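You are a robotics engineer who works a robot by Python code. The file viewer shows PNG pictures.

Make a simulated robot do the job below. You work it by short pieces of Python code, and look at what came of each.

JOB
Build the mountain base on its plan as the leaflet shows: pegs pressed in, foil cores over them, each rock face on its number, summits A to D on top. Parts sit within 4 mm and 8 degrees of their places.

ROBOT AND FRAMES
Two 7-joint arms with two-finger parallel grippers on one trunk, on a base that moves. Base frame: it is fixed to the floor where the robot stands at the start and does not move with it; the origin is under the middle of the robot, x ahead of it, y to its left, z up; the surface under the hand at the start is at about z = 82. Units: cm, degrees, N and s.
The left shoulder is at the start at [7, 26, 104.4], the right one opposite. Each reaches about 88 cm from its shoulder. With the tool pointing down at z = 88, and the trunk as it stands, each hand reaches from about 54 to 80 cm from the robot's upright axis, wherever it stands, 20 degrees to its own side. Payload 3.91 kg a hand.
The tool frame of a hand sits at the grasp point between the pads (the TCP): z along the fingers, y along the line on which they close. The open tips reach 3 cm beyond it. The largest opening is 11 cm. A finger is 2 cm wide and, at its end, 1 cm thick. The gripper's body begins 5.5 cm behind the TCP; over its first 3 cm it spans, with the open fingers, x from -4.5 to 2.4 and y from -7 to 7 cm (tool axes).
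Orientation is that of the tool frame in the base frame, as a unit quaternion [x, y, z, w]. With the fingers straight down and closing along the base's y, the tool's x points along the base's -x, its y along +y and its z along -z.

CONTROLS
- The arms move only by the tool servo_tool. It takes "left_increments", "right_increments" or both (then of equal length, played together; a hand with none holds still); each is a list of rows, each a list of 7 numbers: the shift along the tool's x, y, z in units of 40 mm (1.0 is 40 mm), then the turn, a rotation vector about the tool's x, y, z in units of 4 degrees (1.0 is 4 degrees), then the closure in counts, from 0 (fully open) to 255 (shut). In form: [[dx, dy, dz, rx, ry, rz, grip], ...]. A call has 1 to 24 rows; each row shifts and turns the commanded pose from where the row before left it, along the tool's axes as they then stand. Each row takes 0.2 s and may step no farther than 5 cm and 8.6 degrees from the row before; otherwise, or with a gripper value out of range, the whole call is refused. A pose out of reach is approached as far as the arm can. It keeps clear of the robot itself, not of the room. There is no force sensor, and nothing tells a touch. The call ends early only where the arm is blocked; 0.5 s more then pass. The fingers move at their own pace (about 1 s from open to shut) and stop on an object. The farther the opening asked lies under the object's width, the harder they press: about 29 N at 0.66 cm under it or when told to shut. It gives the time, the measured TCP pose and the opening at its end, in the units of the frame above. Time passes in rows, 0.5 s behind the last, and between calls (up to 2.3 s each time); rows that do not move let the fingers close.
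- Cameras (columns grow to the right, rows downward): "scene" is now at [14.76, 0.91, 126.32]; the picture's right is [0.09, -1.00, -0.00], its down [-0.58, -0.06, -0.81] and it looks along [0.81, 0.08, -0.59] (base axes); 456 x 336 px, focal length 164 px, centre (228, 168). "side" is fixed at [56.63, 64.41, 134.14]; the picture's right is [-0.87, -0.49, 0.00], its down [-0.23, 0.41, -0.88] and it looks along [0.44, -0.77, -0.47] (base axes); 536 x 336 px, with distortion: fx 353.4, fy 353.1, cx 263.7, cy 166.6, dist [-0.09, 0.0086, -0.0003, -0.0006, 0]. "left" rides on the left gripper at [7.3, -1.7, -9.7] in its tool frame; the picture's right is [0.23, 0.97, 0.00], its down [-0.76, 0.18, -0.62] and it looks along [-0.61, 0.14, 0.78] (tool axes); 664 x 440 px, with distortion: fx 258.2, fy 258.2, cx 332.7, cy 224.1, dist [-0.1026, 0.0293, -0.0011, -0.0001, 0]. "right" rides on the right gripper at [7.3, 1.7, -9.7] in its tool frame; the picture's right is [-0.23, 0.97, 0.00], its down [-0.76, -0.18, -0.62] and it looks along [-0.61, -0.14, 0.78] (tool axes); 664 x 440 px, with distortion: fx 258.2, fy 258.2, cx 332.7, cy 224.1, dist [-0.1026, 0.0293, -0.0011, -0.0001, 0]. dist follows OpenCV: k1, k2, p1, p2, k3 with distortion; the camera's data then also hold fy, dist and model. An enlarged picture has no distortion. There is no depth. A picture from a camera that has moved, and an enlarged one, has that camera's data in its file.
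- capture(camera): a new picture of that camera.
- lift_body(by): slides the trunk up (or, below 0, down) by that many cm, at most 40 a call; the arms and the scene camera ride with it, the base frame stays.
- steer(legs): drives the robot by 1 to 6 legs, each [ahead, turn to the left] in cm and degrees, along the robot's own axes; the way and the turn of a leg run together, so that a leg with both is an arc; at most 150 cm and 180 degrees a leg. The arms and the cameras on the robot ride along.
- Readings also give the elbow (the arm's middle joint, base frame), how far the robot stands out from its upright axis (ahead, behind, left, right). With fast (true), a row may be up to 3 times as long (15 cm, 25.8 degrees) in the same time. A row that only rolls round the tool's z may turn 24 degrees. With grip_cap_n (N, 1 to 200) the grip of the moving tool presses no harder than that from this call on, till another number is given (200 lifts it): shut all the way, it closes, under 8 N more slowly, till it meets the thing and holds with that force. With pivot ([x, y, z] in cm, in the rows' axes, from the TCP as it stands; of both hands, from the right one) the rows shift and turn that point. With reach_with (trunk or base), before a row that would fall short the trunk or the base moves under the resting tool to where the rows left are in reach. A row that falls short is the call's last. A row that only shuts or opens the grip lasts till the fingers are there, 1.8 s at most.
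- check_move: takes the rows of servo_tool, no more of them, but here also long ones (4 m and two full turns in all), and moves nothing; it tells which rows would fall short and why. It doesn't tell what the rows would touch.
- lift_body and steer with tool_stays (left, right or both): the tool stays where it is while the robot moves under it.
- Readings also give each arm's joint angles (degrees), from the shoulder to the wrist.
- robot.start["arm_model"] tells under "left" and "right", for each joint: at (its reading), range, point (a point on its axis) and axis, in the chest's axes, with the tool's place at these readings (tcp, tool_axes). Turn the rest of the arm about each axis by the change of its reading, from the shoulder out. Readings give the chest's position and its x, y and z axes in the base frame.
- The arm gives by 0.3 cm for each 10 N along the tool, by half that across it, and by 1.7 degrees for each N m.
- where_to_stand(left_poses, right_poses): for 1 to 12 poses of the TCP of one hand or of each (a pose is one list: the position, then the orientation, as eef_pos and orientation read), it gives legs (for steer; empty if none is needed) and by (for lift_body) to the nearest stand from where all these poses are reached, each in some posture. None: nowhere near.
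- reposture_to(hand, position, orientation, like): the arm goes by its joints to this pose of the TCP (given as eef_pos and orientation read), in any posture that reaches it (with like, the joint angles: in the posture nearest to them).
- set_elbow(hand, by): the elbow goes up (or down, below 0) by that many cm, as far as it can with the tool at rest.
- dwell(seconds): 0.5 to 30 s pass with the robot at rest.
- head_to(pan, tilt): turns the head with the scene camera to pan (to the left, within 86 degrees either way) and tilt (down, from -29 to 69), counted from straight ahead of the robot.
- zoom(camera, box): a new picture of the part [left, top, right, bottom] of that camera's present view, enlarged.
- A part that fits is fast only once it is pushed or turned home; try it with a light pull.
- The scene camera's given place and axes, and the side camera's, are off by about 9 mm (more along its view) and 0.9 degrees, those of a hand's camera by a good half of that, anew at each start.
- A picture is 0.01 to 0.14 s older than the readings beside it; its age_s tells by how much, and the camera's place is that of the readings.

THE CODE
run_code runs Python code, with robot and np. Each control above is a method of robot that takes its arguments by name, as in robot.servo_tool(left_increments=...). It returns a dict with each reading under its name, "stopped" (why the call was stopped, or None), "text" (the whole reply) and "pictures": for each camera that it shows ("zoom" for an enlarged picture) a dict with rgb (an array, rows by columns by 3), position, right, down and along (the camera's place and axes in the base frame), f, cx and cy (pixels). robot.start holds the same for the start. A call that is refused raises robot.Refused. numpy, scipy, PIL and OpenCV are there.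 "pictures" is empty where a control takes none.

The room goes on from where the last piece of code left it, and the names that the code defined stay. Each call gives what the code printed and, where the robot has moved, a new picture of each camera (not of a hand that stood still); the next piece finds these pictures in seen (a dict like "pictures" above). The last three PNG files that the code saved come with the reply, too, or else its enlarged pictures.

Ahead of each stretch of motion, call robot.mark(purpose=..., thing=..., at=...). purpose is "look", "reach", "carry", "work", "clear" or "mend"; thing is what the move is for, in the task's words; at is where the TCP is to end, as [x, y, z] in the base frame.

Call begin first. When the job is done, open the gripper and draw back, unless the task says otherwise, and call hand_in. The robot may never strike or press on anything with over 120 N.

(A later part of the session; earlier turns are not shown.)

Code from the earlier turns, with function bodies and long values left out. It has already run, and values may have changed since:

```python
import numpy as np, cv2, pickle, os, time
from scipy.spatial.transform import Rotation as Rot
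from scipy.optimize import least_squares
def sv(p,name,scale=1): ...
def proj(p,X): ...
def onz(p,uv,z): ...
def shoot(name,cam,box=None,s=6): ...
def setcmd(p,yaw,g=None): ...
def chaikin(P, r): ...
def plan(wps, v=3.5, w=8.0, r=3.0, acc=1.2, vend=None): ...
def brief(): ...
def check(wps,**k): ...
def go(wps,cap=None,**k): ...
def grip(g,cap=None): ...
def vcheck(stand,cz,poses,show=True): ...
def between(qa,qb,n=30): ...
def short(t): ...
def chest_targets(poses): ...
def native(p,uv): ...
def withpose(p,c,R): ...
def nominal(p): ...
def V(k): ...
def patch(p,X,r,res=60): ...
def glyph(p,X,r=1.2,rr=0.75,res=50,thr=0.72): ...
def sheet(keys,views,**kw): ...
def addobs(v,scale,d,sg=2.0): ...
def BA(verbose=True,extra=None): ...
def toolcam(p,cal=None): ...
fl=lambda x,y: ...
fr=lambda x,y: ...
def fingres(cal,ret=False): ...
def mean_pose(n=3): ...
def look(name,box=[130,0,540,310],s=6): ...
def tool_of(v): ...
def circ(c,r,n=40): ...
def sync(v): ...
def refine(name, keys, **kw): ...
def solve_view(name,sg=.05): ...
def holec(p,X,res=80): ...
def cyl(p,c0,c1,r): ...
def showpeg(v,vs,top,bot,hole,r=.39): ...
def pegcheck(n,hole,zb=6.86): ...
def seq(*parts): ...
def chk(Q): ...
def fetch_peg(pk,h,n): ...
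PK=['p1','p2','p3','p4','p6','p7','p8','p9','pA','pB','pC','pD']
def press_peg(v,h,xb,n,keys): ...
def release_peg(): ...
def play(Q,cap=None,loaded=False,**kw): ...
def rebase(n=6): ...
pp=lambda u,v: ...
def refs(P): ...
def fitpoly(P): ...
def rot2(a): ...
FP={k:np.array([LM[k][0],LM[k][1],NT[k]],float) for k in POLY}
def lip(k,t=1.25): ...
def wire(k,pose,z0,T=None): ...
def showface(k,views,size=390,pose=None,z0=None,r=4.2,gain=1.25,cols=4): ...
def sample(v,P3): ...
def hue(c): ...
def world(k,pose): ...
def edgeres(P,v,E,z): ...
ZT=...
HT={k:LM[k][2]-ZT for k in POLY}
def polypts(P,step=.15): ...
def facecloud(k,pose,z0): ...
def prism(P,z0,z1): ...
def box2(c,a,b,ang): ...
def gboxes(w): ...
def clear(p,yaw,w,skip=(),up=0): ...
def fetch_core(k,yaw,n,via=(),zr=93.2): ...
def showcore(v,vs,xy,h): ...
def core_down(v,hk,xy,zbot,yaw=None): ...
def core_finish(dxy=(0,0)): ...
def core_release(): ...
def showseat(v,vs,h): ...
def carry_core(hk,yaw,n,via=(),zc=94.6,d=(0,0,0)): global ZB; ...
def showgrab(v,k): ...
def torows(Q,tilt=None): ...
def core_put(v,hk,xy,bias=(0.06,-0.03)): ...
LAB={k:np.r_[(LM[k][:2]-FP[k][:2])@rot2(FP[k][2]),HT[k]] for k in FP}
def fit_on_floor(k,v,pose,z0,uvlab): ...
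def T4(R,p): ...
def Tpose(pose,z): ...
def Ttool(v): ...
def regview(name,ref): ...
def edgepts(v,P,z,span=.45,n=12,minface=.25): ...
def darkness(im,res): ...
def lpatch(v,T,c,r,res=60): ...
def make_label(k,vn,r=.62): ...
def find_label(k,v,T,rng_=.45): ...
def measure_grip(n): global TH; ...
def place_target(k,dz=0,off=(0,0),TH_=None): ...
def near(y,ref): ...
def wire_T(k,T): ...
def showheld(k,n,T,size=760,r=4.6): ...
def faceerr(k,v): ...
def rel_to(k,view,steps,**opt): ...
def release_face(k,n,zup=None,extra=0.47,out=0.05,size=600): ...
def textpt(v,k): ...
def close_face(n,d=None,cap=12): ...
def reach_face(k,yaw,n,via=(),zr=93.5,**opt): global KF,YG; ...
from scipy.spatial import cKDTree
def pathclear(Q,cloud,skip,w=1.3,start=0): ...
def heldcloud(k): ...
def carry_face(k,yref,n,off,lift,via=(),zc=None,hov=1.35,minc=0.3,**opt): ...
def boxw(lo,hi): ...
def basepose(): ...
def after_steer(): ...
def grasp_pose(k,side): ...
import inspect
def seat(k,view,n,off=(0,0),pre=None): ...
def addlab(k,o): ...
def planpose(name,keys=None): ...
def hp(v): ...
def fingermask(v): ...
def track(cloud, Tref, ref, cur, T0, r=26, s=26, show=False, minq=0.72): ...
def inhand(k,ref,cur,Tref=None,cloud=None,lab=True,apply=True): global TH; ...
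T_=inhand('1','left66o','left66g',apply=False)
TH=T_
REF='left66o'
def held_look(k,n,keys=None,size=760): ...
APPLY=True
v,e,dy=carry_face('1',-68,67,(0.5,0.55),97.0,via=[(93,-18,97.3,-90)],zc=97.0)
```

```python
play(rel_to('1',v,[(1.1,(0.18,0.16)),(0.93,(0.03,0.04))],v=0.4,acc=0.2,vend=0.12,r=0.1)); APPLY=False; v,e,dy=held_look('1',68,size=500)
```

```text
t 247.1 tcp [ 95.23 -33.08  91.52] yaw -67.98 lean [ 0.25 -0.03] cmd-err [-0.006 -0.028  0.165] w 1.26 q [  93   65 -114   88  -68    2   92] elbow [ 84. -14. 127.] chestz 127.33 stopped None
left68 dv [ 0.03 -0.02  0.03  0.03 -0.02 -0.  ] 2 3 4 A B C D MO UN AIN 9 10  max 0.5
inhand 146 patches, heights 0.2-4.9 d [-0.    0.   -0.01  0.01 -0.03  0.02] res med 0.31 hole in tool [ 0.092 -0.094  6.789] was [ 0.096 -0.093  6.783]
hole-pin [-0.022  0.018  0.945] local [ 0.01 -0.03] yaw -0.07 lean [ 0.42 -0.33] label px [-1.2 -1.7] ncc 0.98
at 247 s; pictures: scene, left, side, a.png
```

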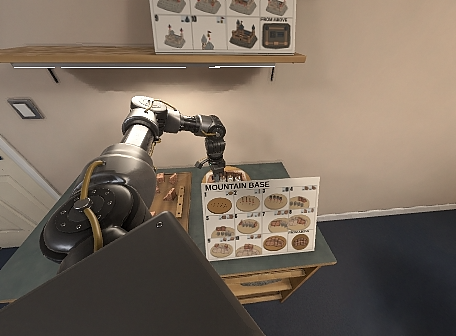

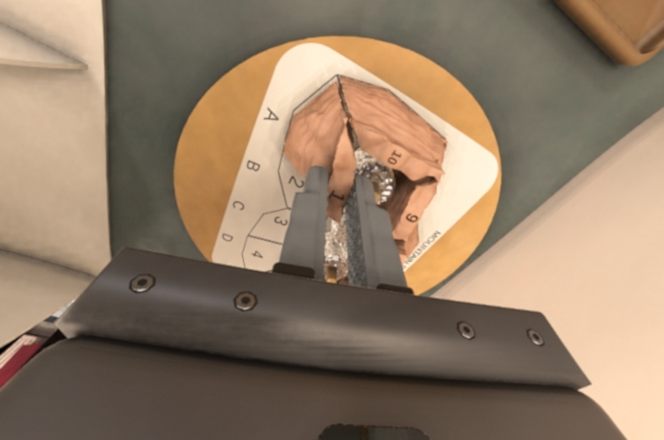

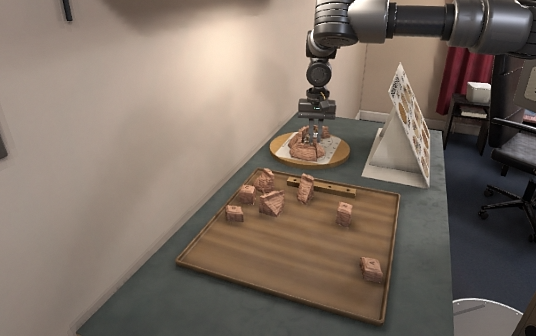

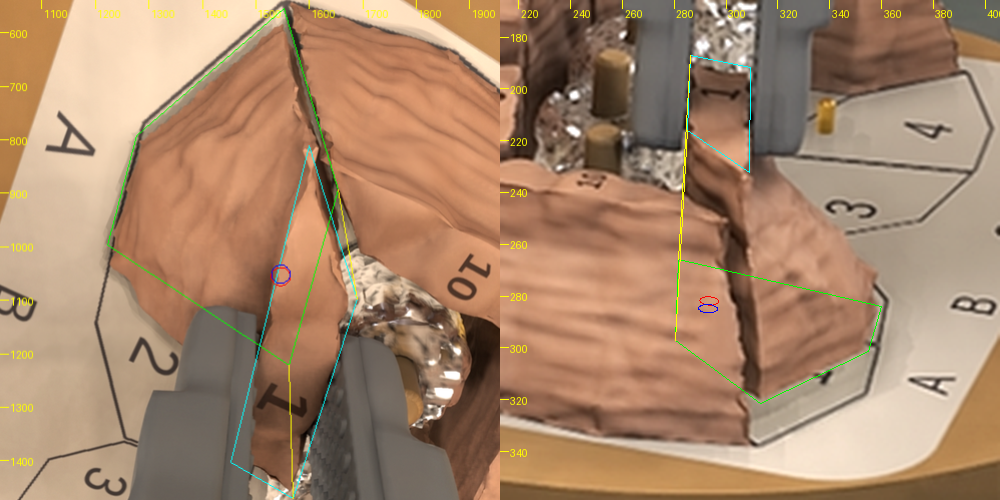

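```python
seat('1',v,69,(0.01,-0.025)); release_face('1',70)
```

```text
t 248.7 tcp [ 95.18 -32.97  90.54] yaw -67.98 lean [0.32 0.06] cmd-err [0.015 0.038 0.279] w 1.26 q [  91   64 -115   87  -66    1   91] elbow [ 84. -14. 126.] chestz 127.38 stopped None
left69 dv [ 0.08 -0.04  0.05  0.05 -0.   -0.05] 3 4 A B C D MO UN AIN 9  max 0.6
inhand 150 patches, heights 0.9-4.9 d [ 0.   -0.   -0.01  0.15  0.16 -0.03] res med 0.31 hole in tool [ 0.086 -0.082  6.79 ] was [ 0.096 -0.093  6.783]
hole-pin [-0.048  0.13  -0.006] local [-0.01 -0.14] yaw -0.06 lean [ 0.34 -0.32] label px [-1.4 -1.6] ncc 0.98
t 250.6 tcp [ 95.1  -33.14  94.31] yaw -67.98 lean [-0.32 -0.06] cmd-err [-0.019 -0.113  0.11 ] w 2.25 q [  98   65 -116   90  -71    4   93] elbow [ 84. -14. 128.] chestz 126.95 stopped None
left70 dv [ 0.04 -0.01  0.02  0.    0.01  0.02] A B C D MO UN 9  max 0.2
label off its place [-0.1    0.104] ncc 0.99
at 251 s; pictures: scene, left, side, b.png, a.png
```

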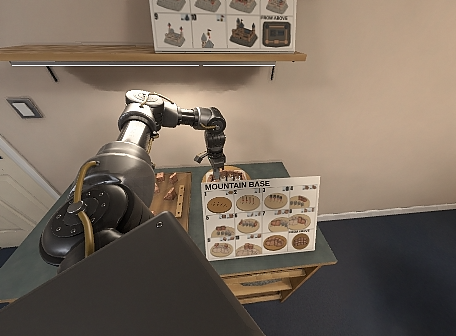

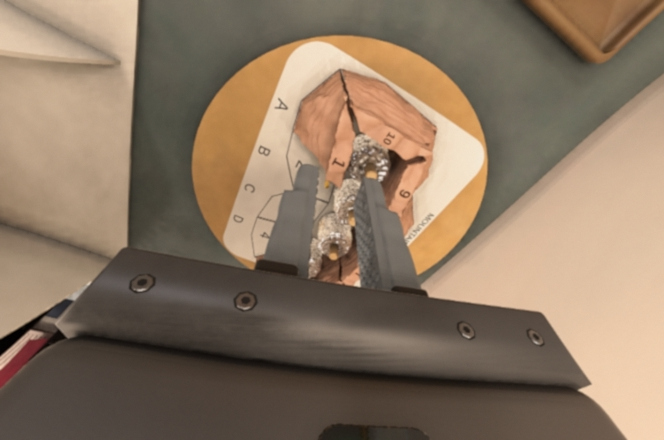

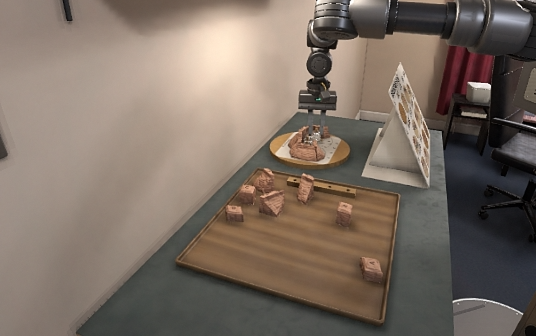

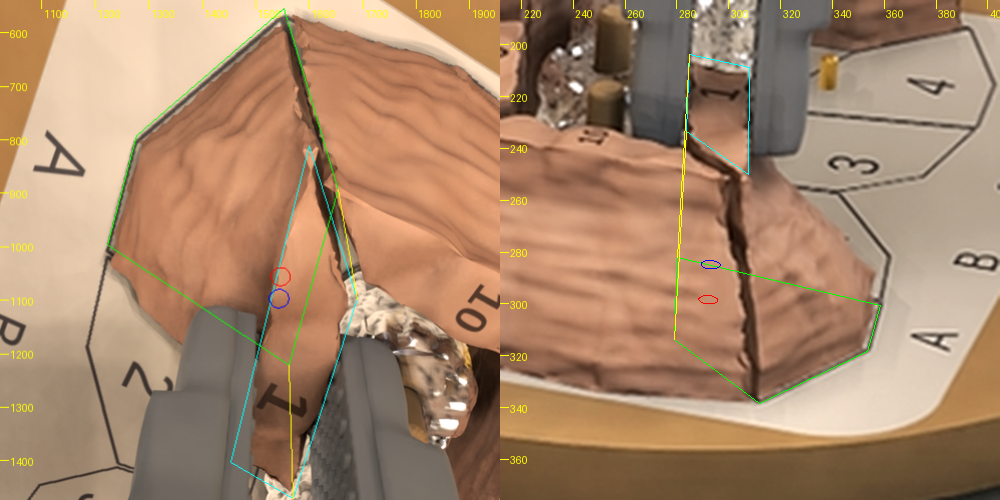

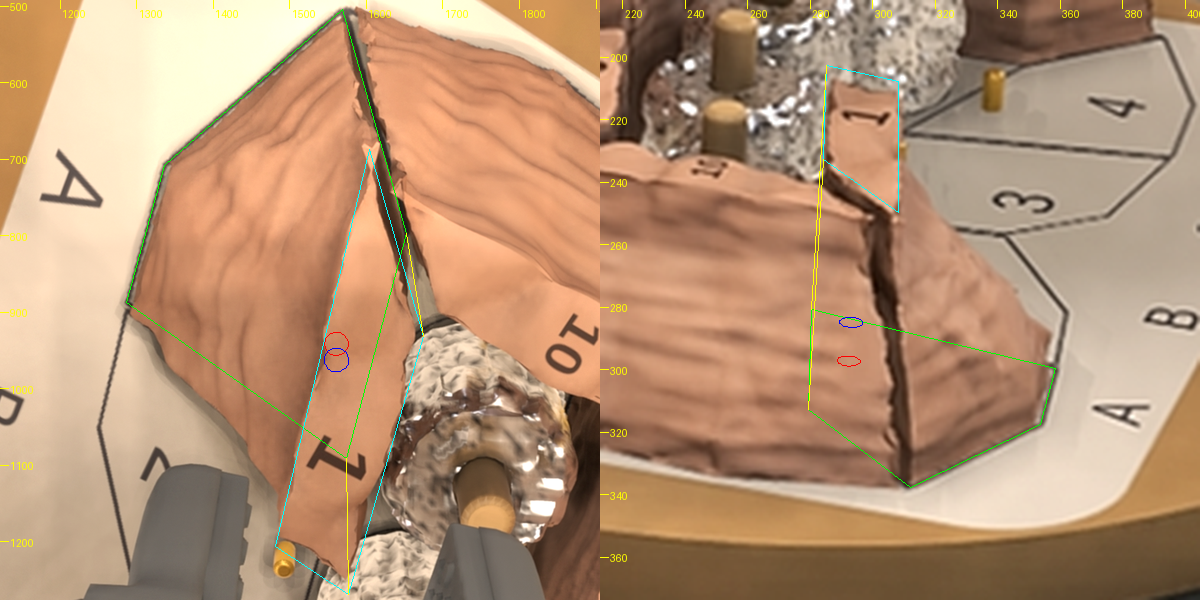

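```python
addlab('1',(-0.1,0.104))
p,y=grasp_pose('2',-1); print(p,y,clear(p,y,2.3,['f2']))
t=robot.check_move(left_increments=torows(np.array([[98.8,-9.7,94,-33.5,200],[98.8,-9.7,90,-33.5,200],[98.8,-9.7,97,-33.5,200],[97,-16,97.5,-90,200],[95,-24,97.5,-150,200],[95,-31,97.5,-200,200],[96,-37.5,97.5,-249,200],[96,-37.5,91,-249,200]])))['text']; print(short(t))
dd=reach_face('2',-33.5,71,zr=95)
```

```text
[98.739 -9.727 90.017] -33.534135677575435 (3.49, 'sC')
ok
11 rows ok
t 253.1 tcp [98.62 -9.6  90.  ] yaw -33.83 lean [0.18 0.19] cmd-err [-0.119  0.127 -0.017] w 2.25 q [  90   86 -116   74  -65    7   92] elbow [ 79.  -2. 126.] chestz 127.46 stopped None
left71o dv [ 0.03  0.01  0.   -0.    0.01  0.  ] res {'2': 0.3}
want-minus-tcp [ 0.119 -0.167  0.029] tool axes [-0.192 -0.072 -0.029] yaw -33.53413567757542 -33.85926321594583 ncc 0.98413527
at 253 s; pictures: scene, left, side, a.png
```

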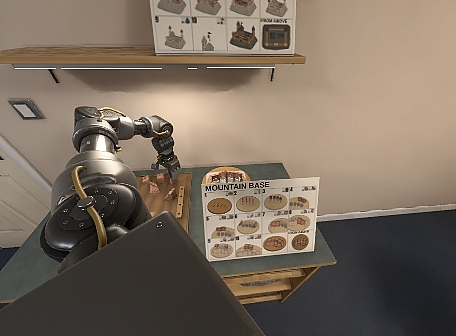

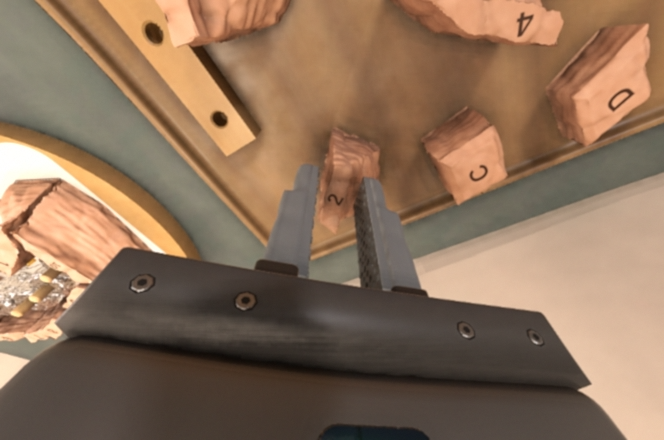

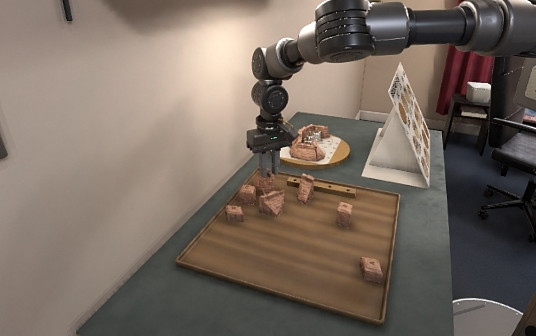

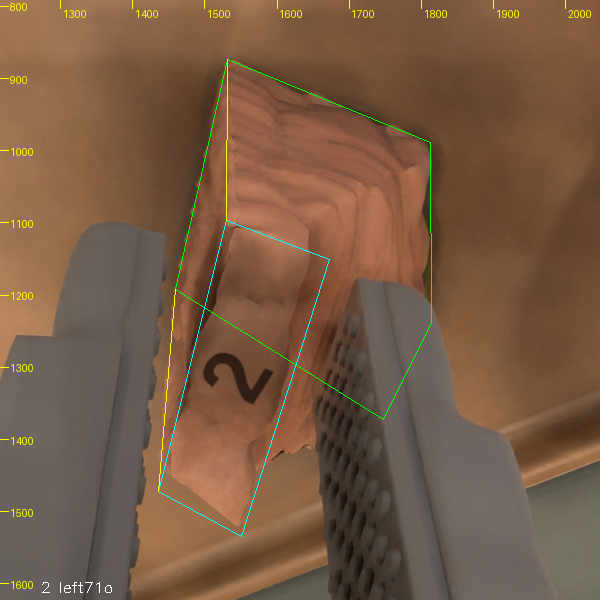

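```python
close_face(71); REF='left71o'; APPLY=True; T_=inhand('2',REF,'left71g'); print(place_target('2'))
```

```text
t 254.7 tcp [98.62 -9.62 90.05] yaw -33.35 lean [0.07 0.22] cmd-err [-0.119  0.107  0.033] w 1.27 q [  90   86 -116   74  -65    7   93] elbow [ 79.  -1. 126.] chestz 127.45 stopped None
regview 6 dv [ 0.06  0.01  0.07 -0.01 -0.01  0.05] med px 0.3
edges [ 0  0  0  0 12] res med 0.76 label res [-0.005  0.005]
edges [ 0  0  0  0 12] res med 0.67 label res [-0.003  0.003]
ncc 0.99 0.97 open fit - tray fit [ 0.003 -0.007 -0.266] | moved by closing [-0.004  0.053  0.041]
in hand [-0.15   0.067  7.526] yaw vs tool 89.7130025667866
inhand 121 patches, heights 0.3-5.7 d [ 0.02 -0.02 -0.05  0.11 -0.15  0.4 ] res med 0.19 hole in tool [-0.16   0.096  7.571] was [-0.15   0.067  7.526]
(array([ 96.854, -36.923,  91.364]), np.float64(110.91749222498808))
at 255 s; pictures: scene, left, side, a.png
```

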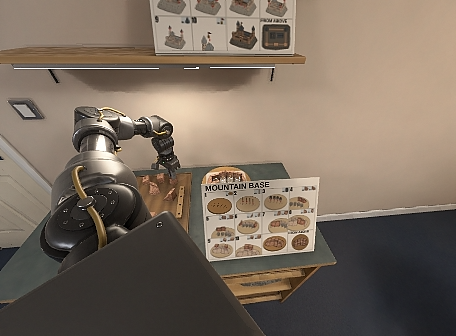

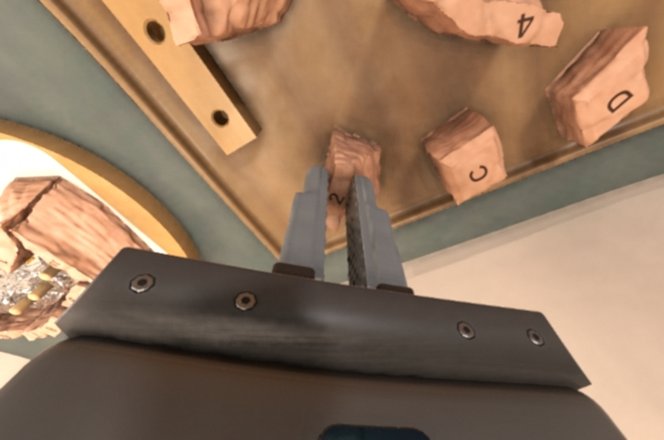

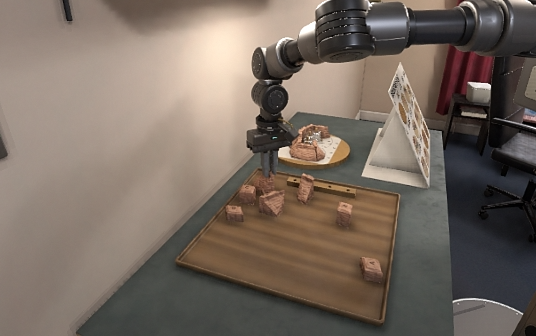

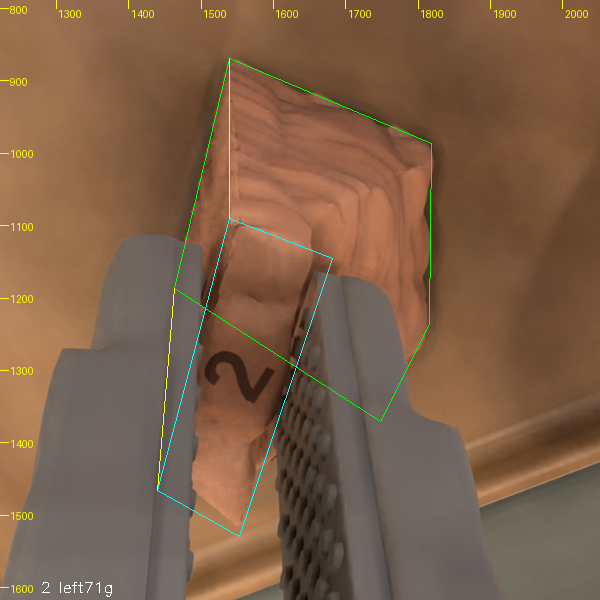

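```python
v,e,dy=carry_face('2',-249,72,(0.5,0.55),97.0,via=[(94.5,-24,97.8,-150)],zc=97.6)
```

```text
clearance 2.9 2.9 3.1 - - - - - - - - - 3.9 3.0 2.3 1.8 1.5 1.5 1.6 1.5 1.5 1.5 1.5:f1 1.5:f1 1.5:f1 1.4:f1 1.4:f1 1.3:f1 0.7:f1 0.7:coreB 0.6:pin2
31 rows ok
t 259.0 tcp [ 94.99 -23.54  97.6 ] yaw -146.06 lean [0.15 0.29] cmd-err [ 0.015  0.082 -0.122] w 1.27 q [ 105   79 -115   94  -80    2    5] elbow [ 81.  -5. 129.] chestz 127.42 stopped None
t 262.6 tcp [ 96.57 -37.49  92.8 ] yaw 111.19 lean [0.06 0.09] cmd-err [-0.015  0.126  0.086] w 1.27 q [  97   57 -121   82  -66    7  -86] elbow [ 85. -19. 128.] chestz 127.37 stopped None
left72 dv [-0.01 -0.07  0.06  0.02  0.04 -0.05] 3 4 B C D MO UN AIN BA 7 9 10  max 2.3
inhand 41 patches, heights 0.2-5.7 d [-0.01  0.01  0.02  0.21 -0.32 -0.14] res med 0.23 hole in tool [-0.128  0.118  7.553] was [-0.16   0.096  7.571]
hole-pin [-0.324 -0.577  1.378] local [0.51 0.42] yaw 0.18 lean [0.08 0.25] label px [-0.1  0.3] ncc 0.92
at 263 s; pictures: scene, left, side, a.png
```

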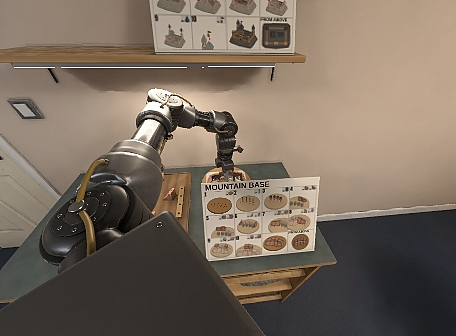

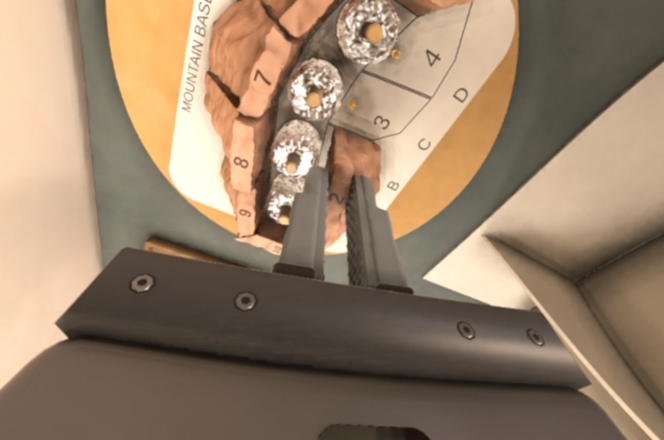

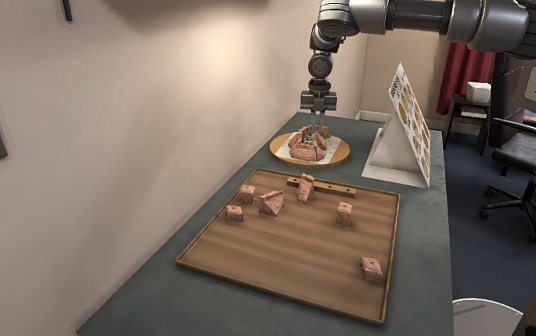

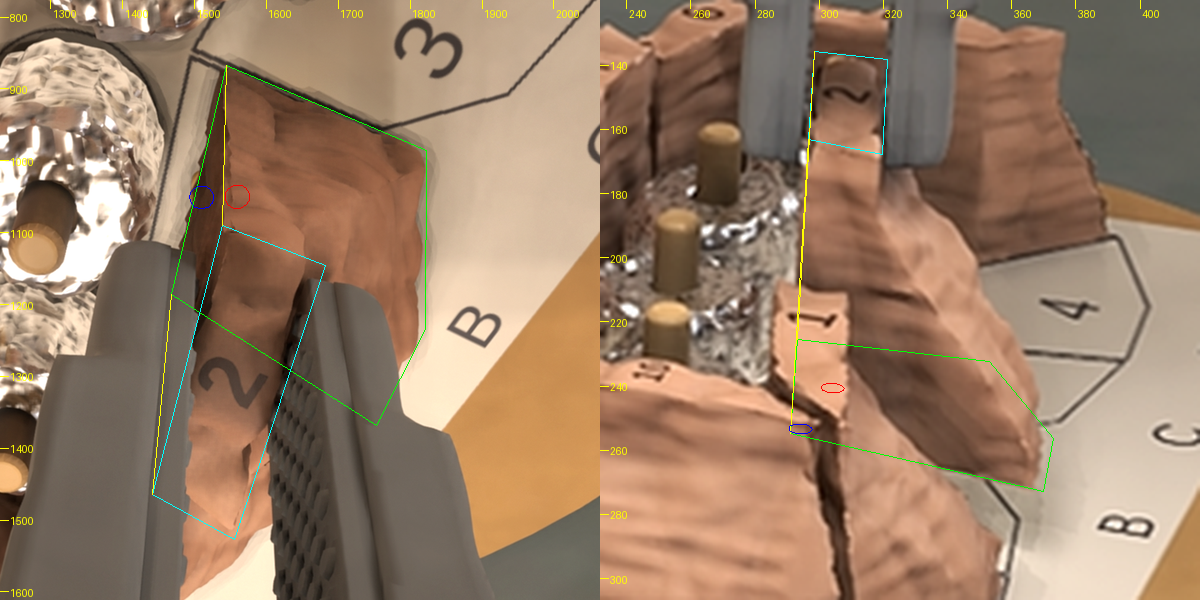

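```python
TH[:3,3]=(TH[:3,3]+T_[:3,3])/2 if T_ is not TH else TH[:3,3]
REF=None
play(rel_to('2',v,[(1.1,(0.17,0.15)),(0.93,(0.03,0.03))],v=0.4,acc=0.2,vend=0.12,r=0.1)); v,e,dy=held_look('2',73,size=500)
```

```text
t 263.6 tcp [ 96.79 -37.19  92.32] yaw 110.87 lean [0.04 0.25] cmd-err [-0.073 -0.042  0.046] w 1.27 q [  97   57 -122   82  -65    7  -88] elbow [ 85. -19. 129.] chestz 127.37 stopped None
left73 dv [-0.    0.02  0.03 -0.02  0.    0.01] 3 4 B C D MO UN AIN BA 7 9  max 1.7
hole-pin [-0.033 -0.194  0.979] local [0.1  0.17] yaw -0.27 lean [0.12 0.25] label px [ 1.7 -0.2] ncc 0.92
at 264 s; pictures: scene, left, side, a.png
```

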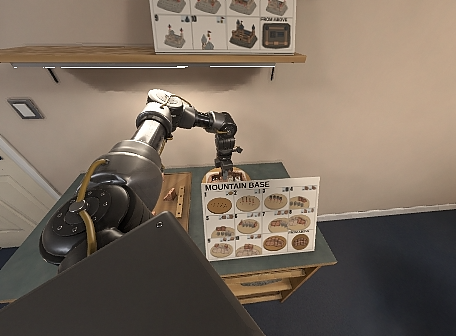

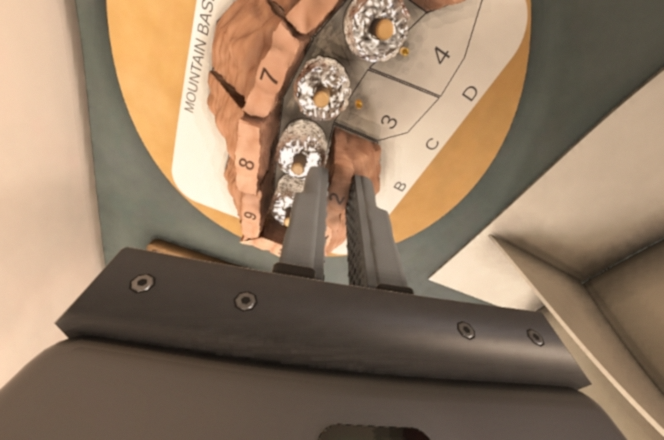

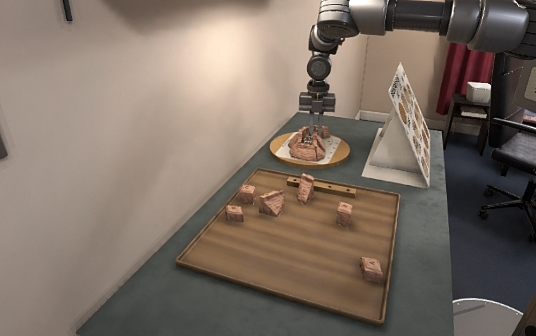

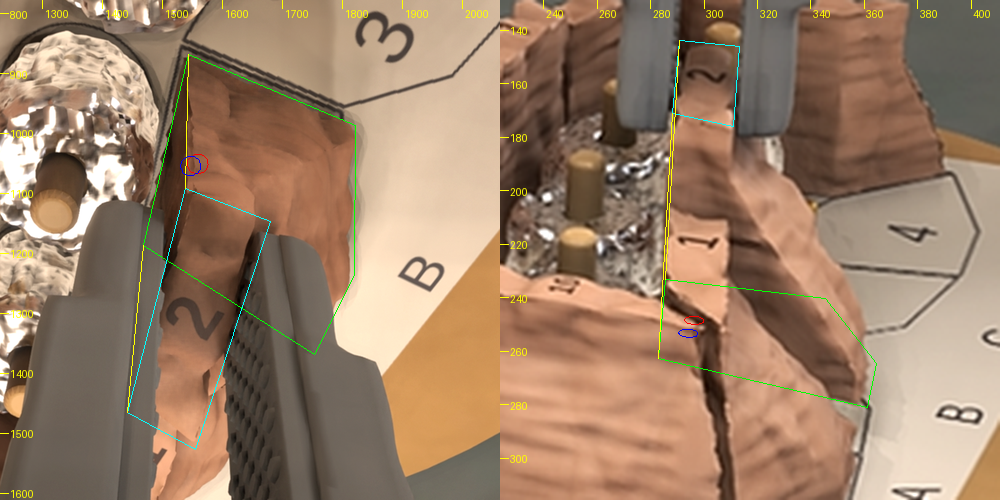

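```python
play(rel_to('2',v,[(0.88,(0.02,0.03))],v=0.2,acc=0.15,vend=0.1)); v,e,dy=held_look('2',74,size=500)
```

```text
t 264.4 tcp [ 96.76 -36.94  92.2 ] yaw 110.87 lean [0.04 0.25] cmd-err [-0.106  0.1    0.025] w 1.27 q [  97   57 -122   82  -65    7  -88] elbow [ 85. -19. 128.] chestz 127.37 stopped None
left74 dv [ 0.04  0.05  0.01 -0.01 -0.01  0.1 ] 3 4 B C D MO UN AIN BA 7 9  max 1.8
hole-pin [-0.073 -0.022  0.852] local [ 0.08 -0.01] yaw -0.30 lean [0.12 0.22] label px [ 1.7 -0.2] ncc 0.92
at 264 s; pictures: scene, side, a.png
```

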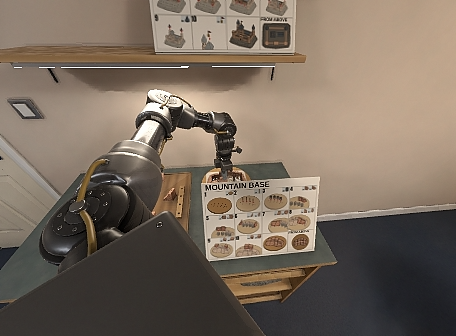

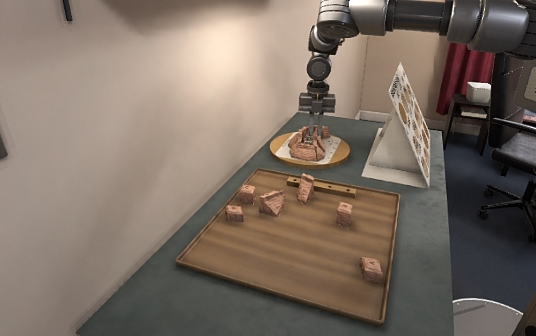

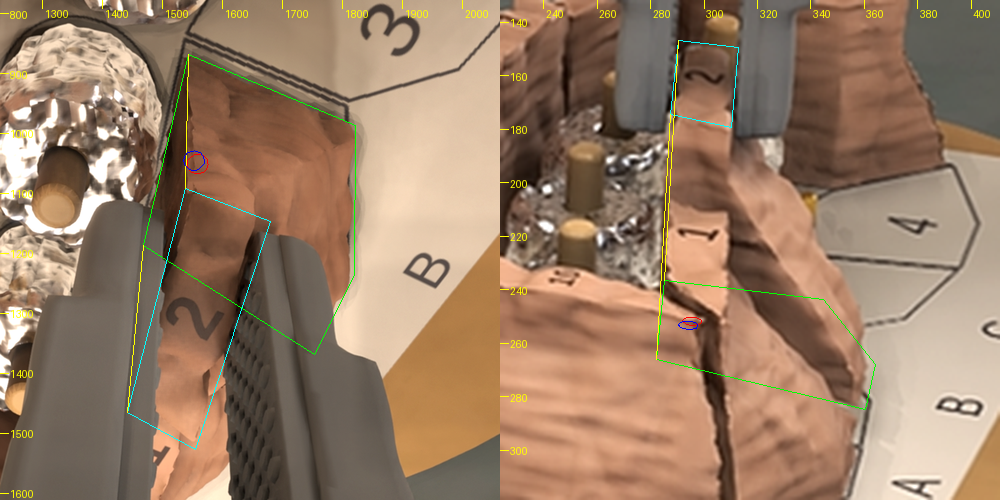

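```python
seat('2',v,75,(0.03,0.0)); release_face('2',76)
```

```text
t 265.7 tcp [ 96.87 -36.96  91.37] yaw 111.35 lean [0.13 0.19] cmd-err [-0.019  0.119  0.197] w 1.27 q [  95   57 -122   81  -64    7  -87] elbow [ 85. -19. 128.] chestz 127.27 stopped None
left75 dv [ 0.08  0.09  0.03  0.01 -0.01  0.05] 3 4 B C D MO UN AIN BA 7 9  max 1.7
hole-pin [-0.06  -0.063 -0.018] local [0.08 0.04] yaw 0.21 lean [0.05 0.24] label px [1.6 0. ] ncc 0.92
t 268.0 tcp [ 96.91 -37.08  94.13] yaw 111.35 lean [0.06 0.09] cmd-err [ 0.068  0.017 -0.07 ] w 2.35 q [  99   58 -121   83  -67    8  -87] elbow [ 85. -19. 130.] chestz 127.31 stopped None
left76 dv [-0.01  0.1   0.03  0.01 -0.03  0.05] 3 4 B C D MO UN AIN BA 7 9 1  max 1.5
label off its place [-0.06  -0.026] ncc 1.00
at 268 s; pictures: scene, left, side, b.png, a.png
```

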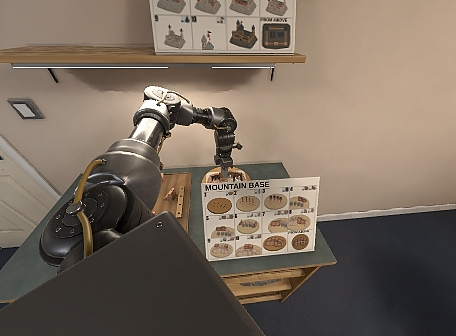

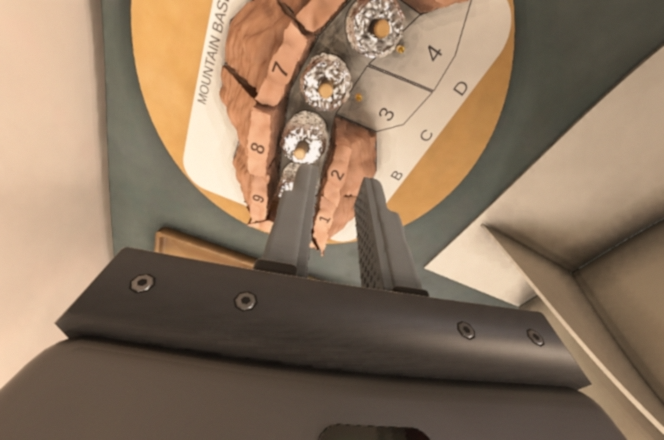

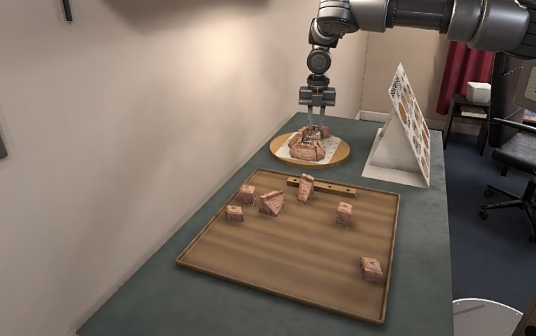

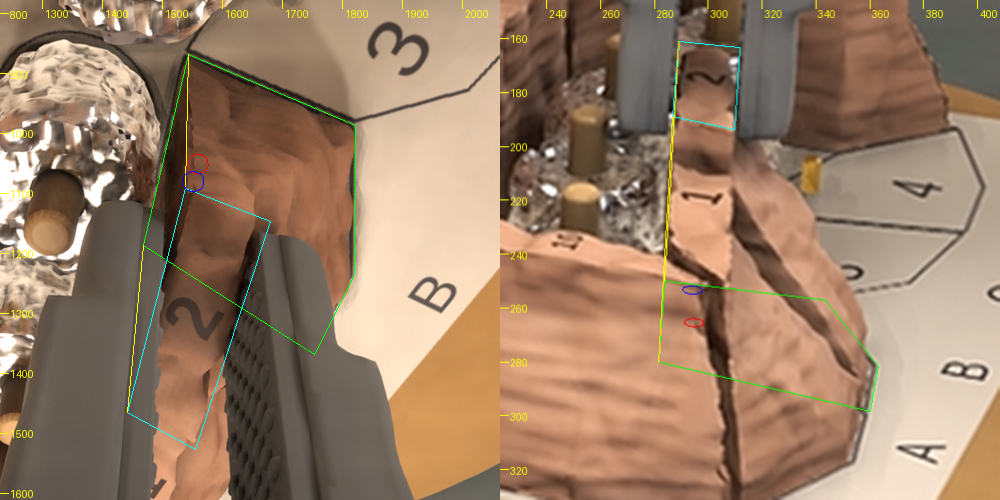

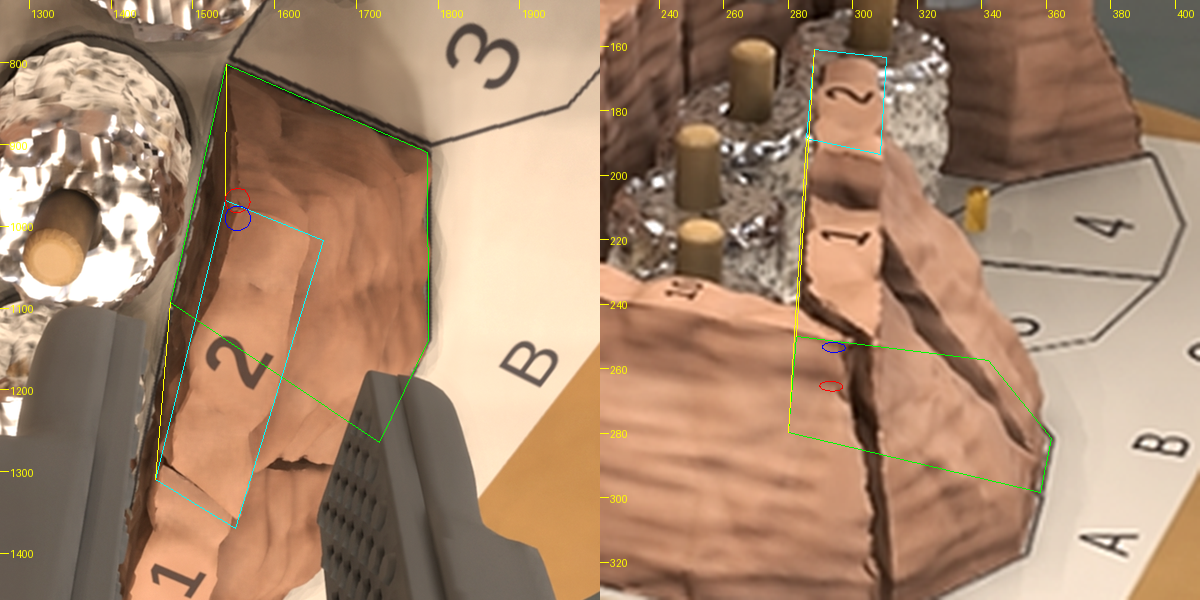

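```python
addlab('2',(-0.06,-0.026))
p,y=grasp_pose('3',1); print(p,y-360,clear(p,y,2.3,['f3']))
dd=reach_face('3',-196,77,zr=95)
```

```text
[ 88.411 -11.98   90.31 ] -196.187142097084 (3.31, 'rack')
12 rows ok
t 270.9 tcp [ 88.38 -12.08  90.37] yaw 163.79 lean [ 0.1  -0.13] cmd-err [-0.031 -0.1    0.06 ] w 2.35 q [  96   97 -119  103  -68   -6  -54] elbow [ 74.   4. 126.] chestz 127.35 stopped None
left77o dv [ 0.05  0.01  0.   -0.    0.01  0.  ] res {'3': 0.3}
want-minus-tcp [ 0.025  0.119 -0.058] tool axes [-0.01  -0.121  0.058] yaw -196.187142097084 163.68408659537394 ncc 0.9953142
at 271 s; pictures: scene, left, side, a.png
```

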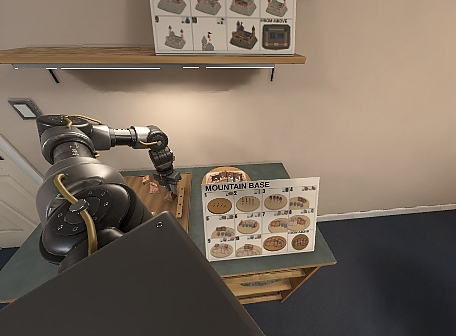

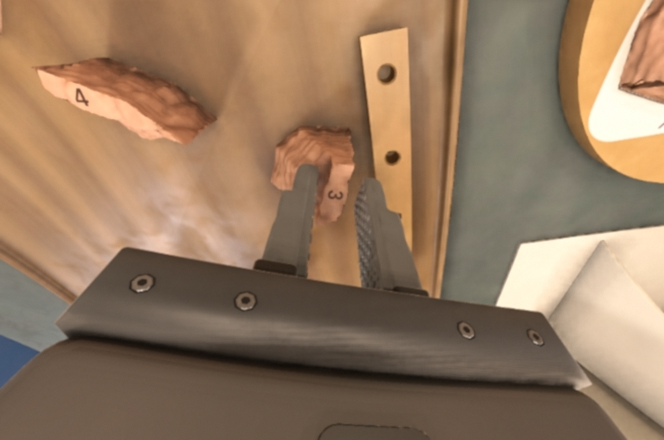

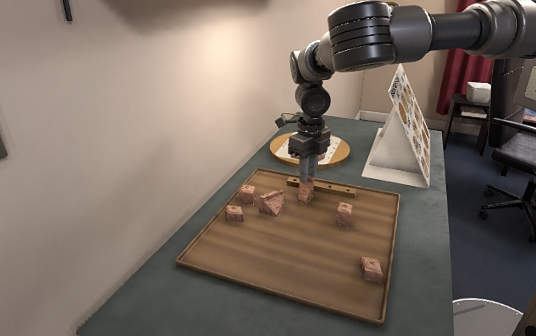

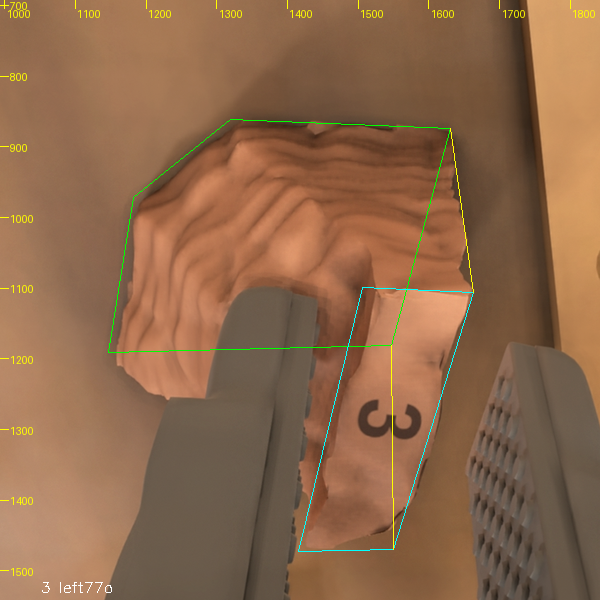

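```python
close_face(77,d=np.array([0.02,0.07,0.0])); REF='left77o'; APPLY=True; T_=inhand('3',REF,'left77g').copy(); print(place_target('3'))
```

```text
t 272.6 tcp [ 88.45 -12.02  90.32] yaw 163.79 lean [-0.03 -0.23] cmd-err [ 0.019 -0.11   0.01 ] w 1.27 q [  96   97 -118  103  -68   -5  -55] elbow [ 74.   4. 126.] chestz 127.35 stopped None
edges [ 0 11 12  0  0] res med 0.53 label res [-0.003 -0.007]
edges [ 0 10 12  0  0] res med 0.41 label res [-0.009 -0.004]
ncc 1.00 0.98 open fit - tray fit [ 0.004  0.01  -0.028] | moved by closing [-0.052  0.098 -0.143]
in hand [-0.118 -0.149  7.817] yaw vs tool 269.87287713395165
inhand 212 patches, heights -0.1-5.9 d [ 0.01 -0.08  0.18  0.24  0.5   0.28] res med 0.16 hole in tool [-0.06  -0.115  7.639] was [-0.118 -0.149  7.817]
(array([ 97.611, -40.461,  91.431]), np.float64(-88.76518425420066))
at 273 s; pictures: scene, left, side, a.png
```

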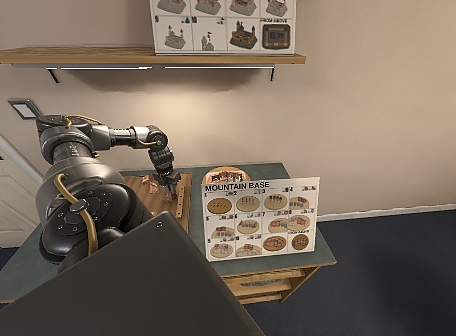

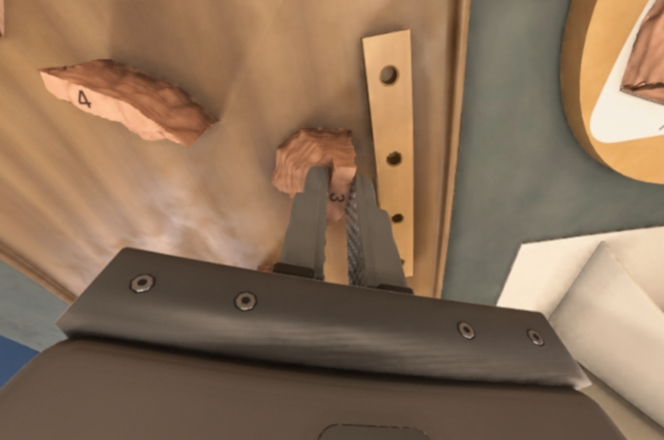

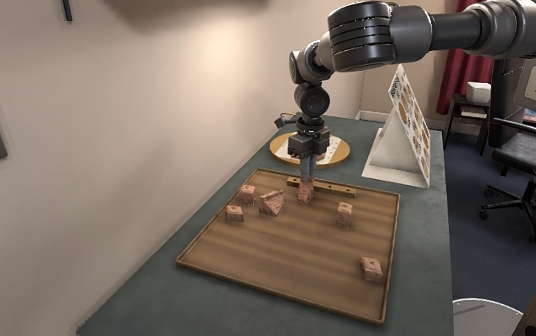

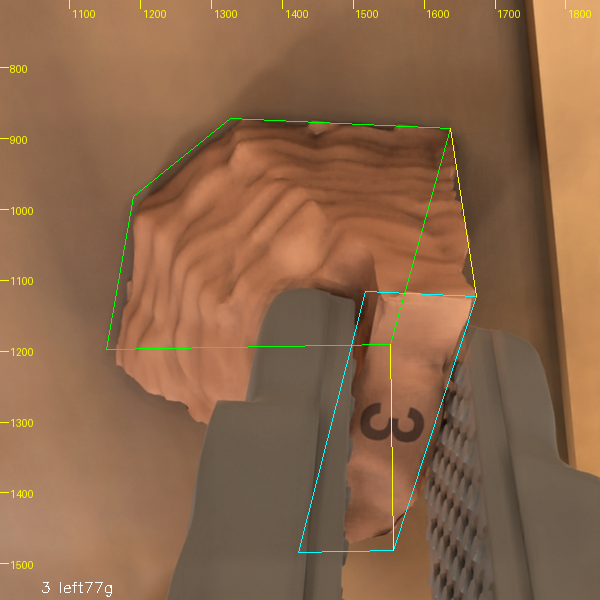

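```python
print(Ttool(V('left77o'))[:3,3], Ttool(V('left77g'))[:3,3])
regview('left77g','left77o'); print(Ttool(V('left77g'))[:3,3])
print(Ttool(V('left77g'))@TH, FP['3'])
L,W=track(facecloud('3',np.zeros(3),0),Tpose(FP['3'],ZT),'left77o','left77g',TH)
a=V('left77o'); T=Tpose(FP['3'],ZT); U0=proj(a,L@T[:3,:3].T+T[:3,3]); U1=np.array([w[0] for w in W])
im=cv2.resize(V('left77g')['rgb'][780:1520,1080:1820],None,fx=1.3,fy=1.3).copy()
for u0,u1 in zip(U0,U1):
    p0=(u0-[1080,780])*1.3; cv2.arrowedLine(im,tuple(p0.astype(int)),tuple((p0+(u1-u0)*2).astype(int)),(0,255,0),1)
sv(im,'a.png')
```

```text
[ 88.386 -12.1    90.368] [ 88.47  -11.914  90.33 ]
regview 3 dv [ 0.02 -0.03 -0.03  0.01  0.    0.01] med px 0.8
[ 88.509 -11.94   90.333]
[[  0.277  -0.961   0.006  88.482]
 [  0.961   0.277   0.007 -11.837]
 [ -0.009   0.004   1.     82.694]
 [  0.      0.      0.      1.   ]] [ 88.443 -11.87   73.813]
at 273 s; pictures: a.png
```

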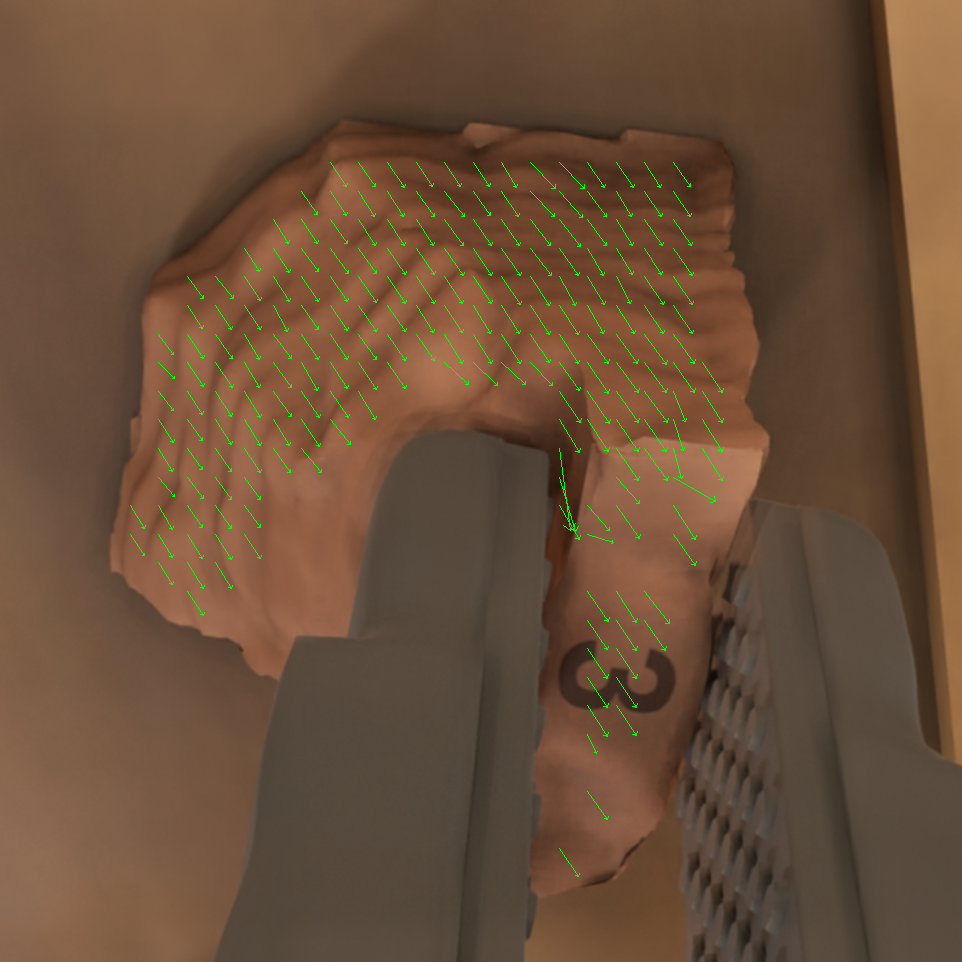

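```python
src=inspect.getsource(inhand).replace("d/[.05,.05,.02,1.,1.,1.]","d/[.03,.03,.002,.4,.4,.4]"); exec(src)
measure_grip(77); T_=inhand('3',REF,'left77g').copy(); print(np.degrees((Ttool(V('left77g'))@TH)[:2,2]))
v,e,dy=carry_face('3',-88.6,78,(0.5,0.55),97.0,via=[(92.5,-27,98.0,-140)],zc=98.0)
```

```text
edges [ 0 11 12  0  0] res med 0.53 label res [-0.003 -0.007]
edges [ 0 10 12  0  0] res med 0.43 label res [-0.009 -0.003]
ncc 1.00 0.96 open fit - tray fit [ 0.004  0.01  -0.028] | moved by closing [-0.014  0.072 -0.217]
in hand [-0.121 -0.148  7.82 ] yaw vs tool 269.8042993269637
inhand 212 patches, heights -0.1-5.9 d [ 0.01 -0.08  0.18  0.23  0.5   0.34] res med 0.15 hole in tool [-0.061 -0.115  7.642] was [-0.121 -0.148  7.82 ]
[0.359 0.411]
clearance 1.4:rack 1.6 3.5 - - - - - 2.7 1.7 1.7 1.1:f2 1.0:f2 1.0:f2 0.9:f2 0.3:f2 0.6:f2 0.6:f2
18 rows ok
t 277.3 tcp [ 97.2  -41.12  92.91] yaw -88.62 lean [ 0.16 -0.16] cmd-err [ 0.077 -0.098  0.126] w 1.27 q [  94   52 -116   77  -68    8   73] elbow [ 85. -22. 128.] chestz 127.22 stopped None
left78 dv [-0.02 -0.07  0.07 -0.03 -0.01 -0.02] B C D MO UN AIN BA SE 7 8 9 5 2  max 1.8
inhand 164 patches, heights -0.1-5.9 d [-0.    0.   -0.    0.06  0.05 -0.03] res med 0.24 hole in tool [-0.07  -0.111  7.642] was [-0.061 -0.115  7.642]
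hole-pin [-0.405 -0.63   1.413] local [0.42 0.62] yaw 0.04 lean [-0.44  0.5 ] label px [ 0.1 -2.4] ncc 0.97
at 277 s; pictures: scene, left, side, a.png
```

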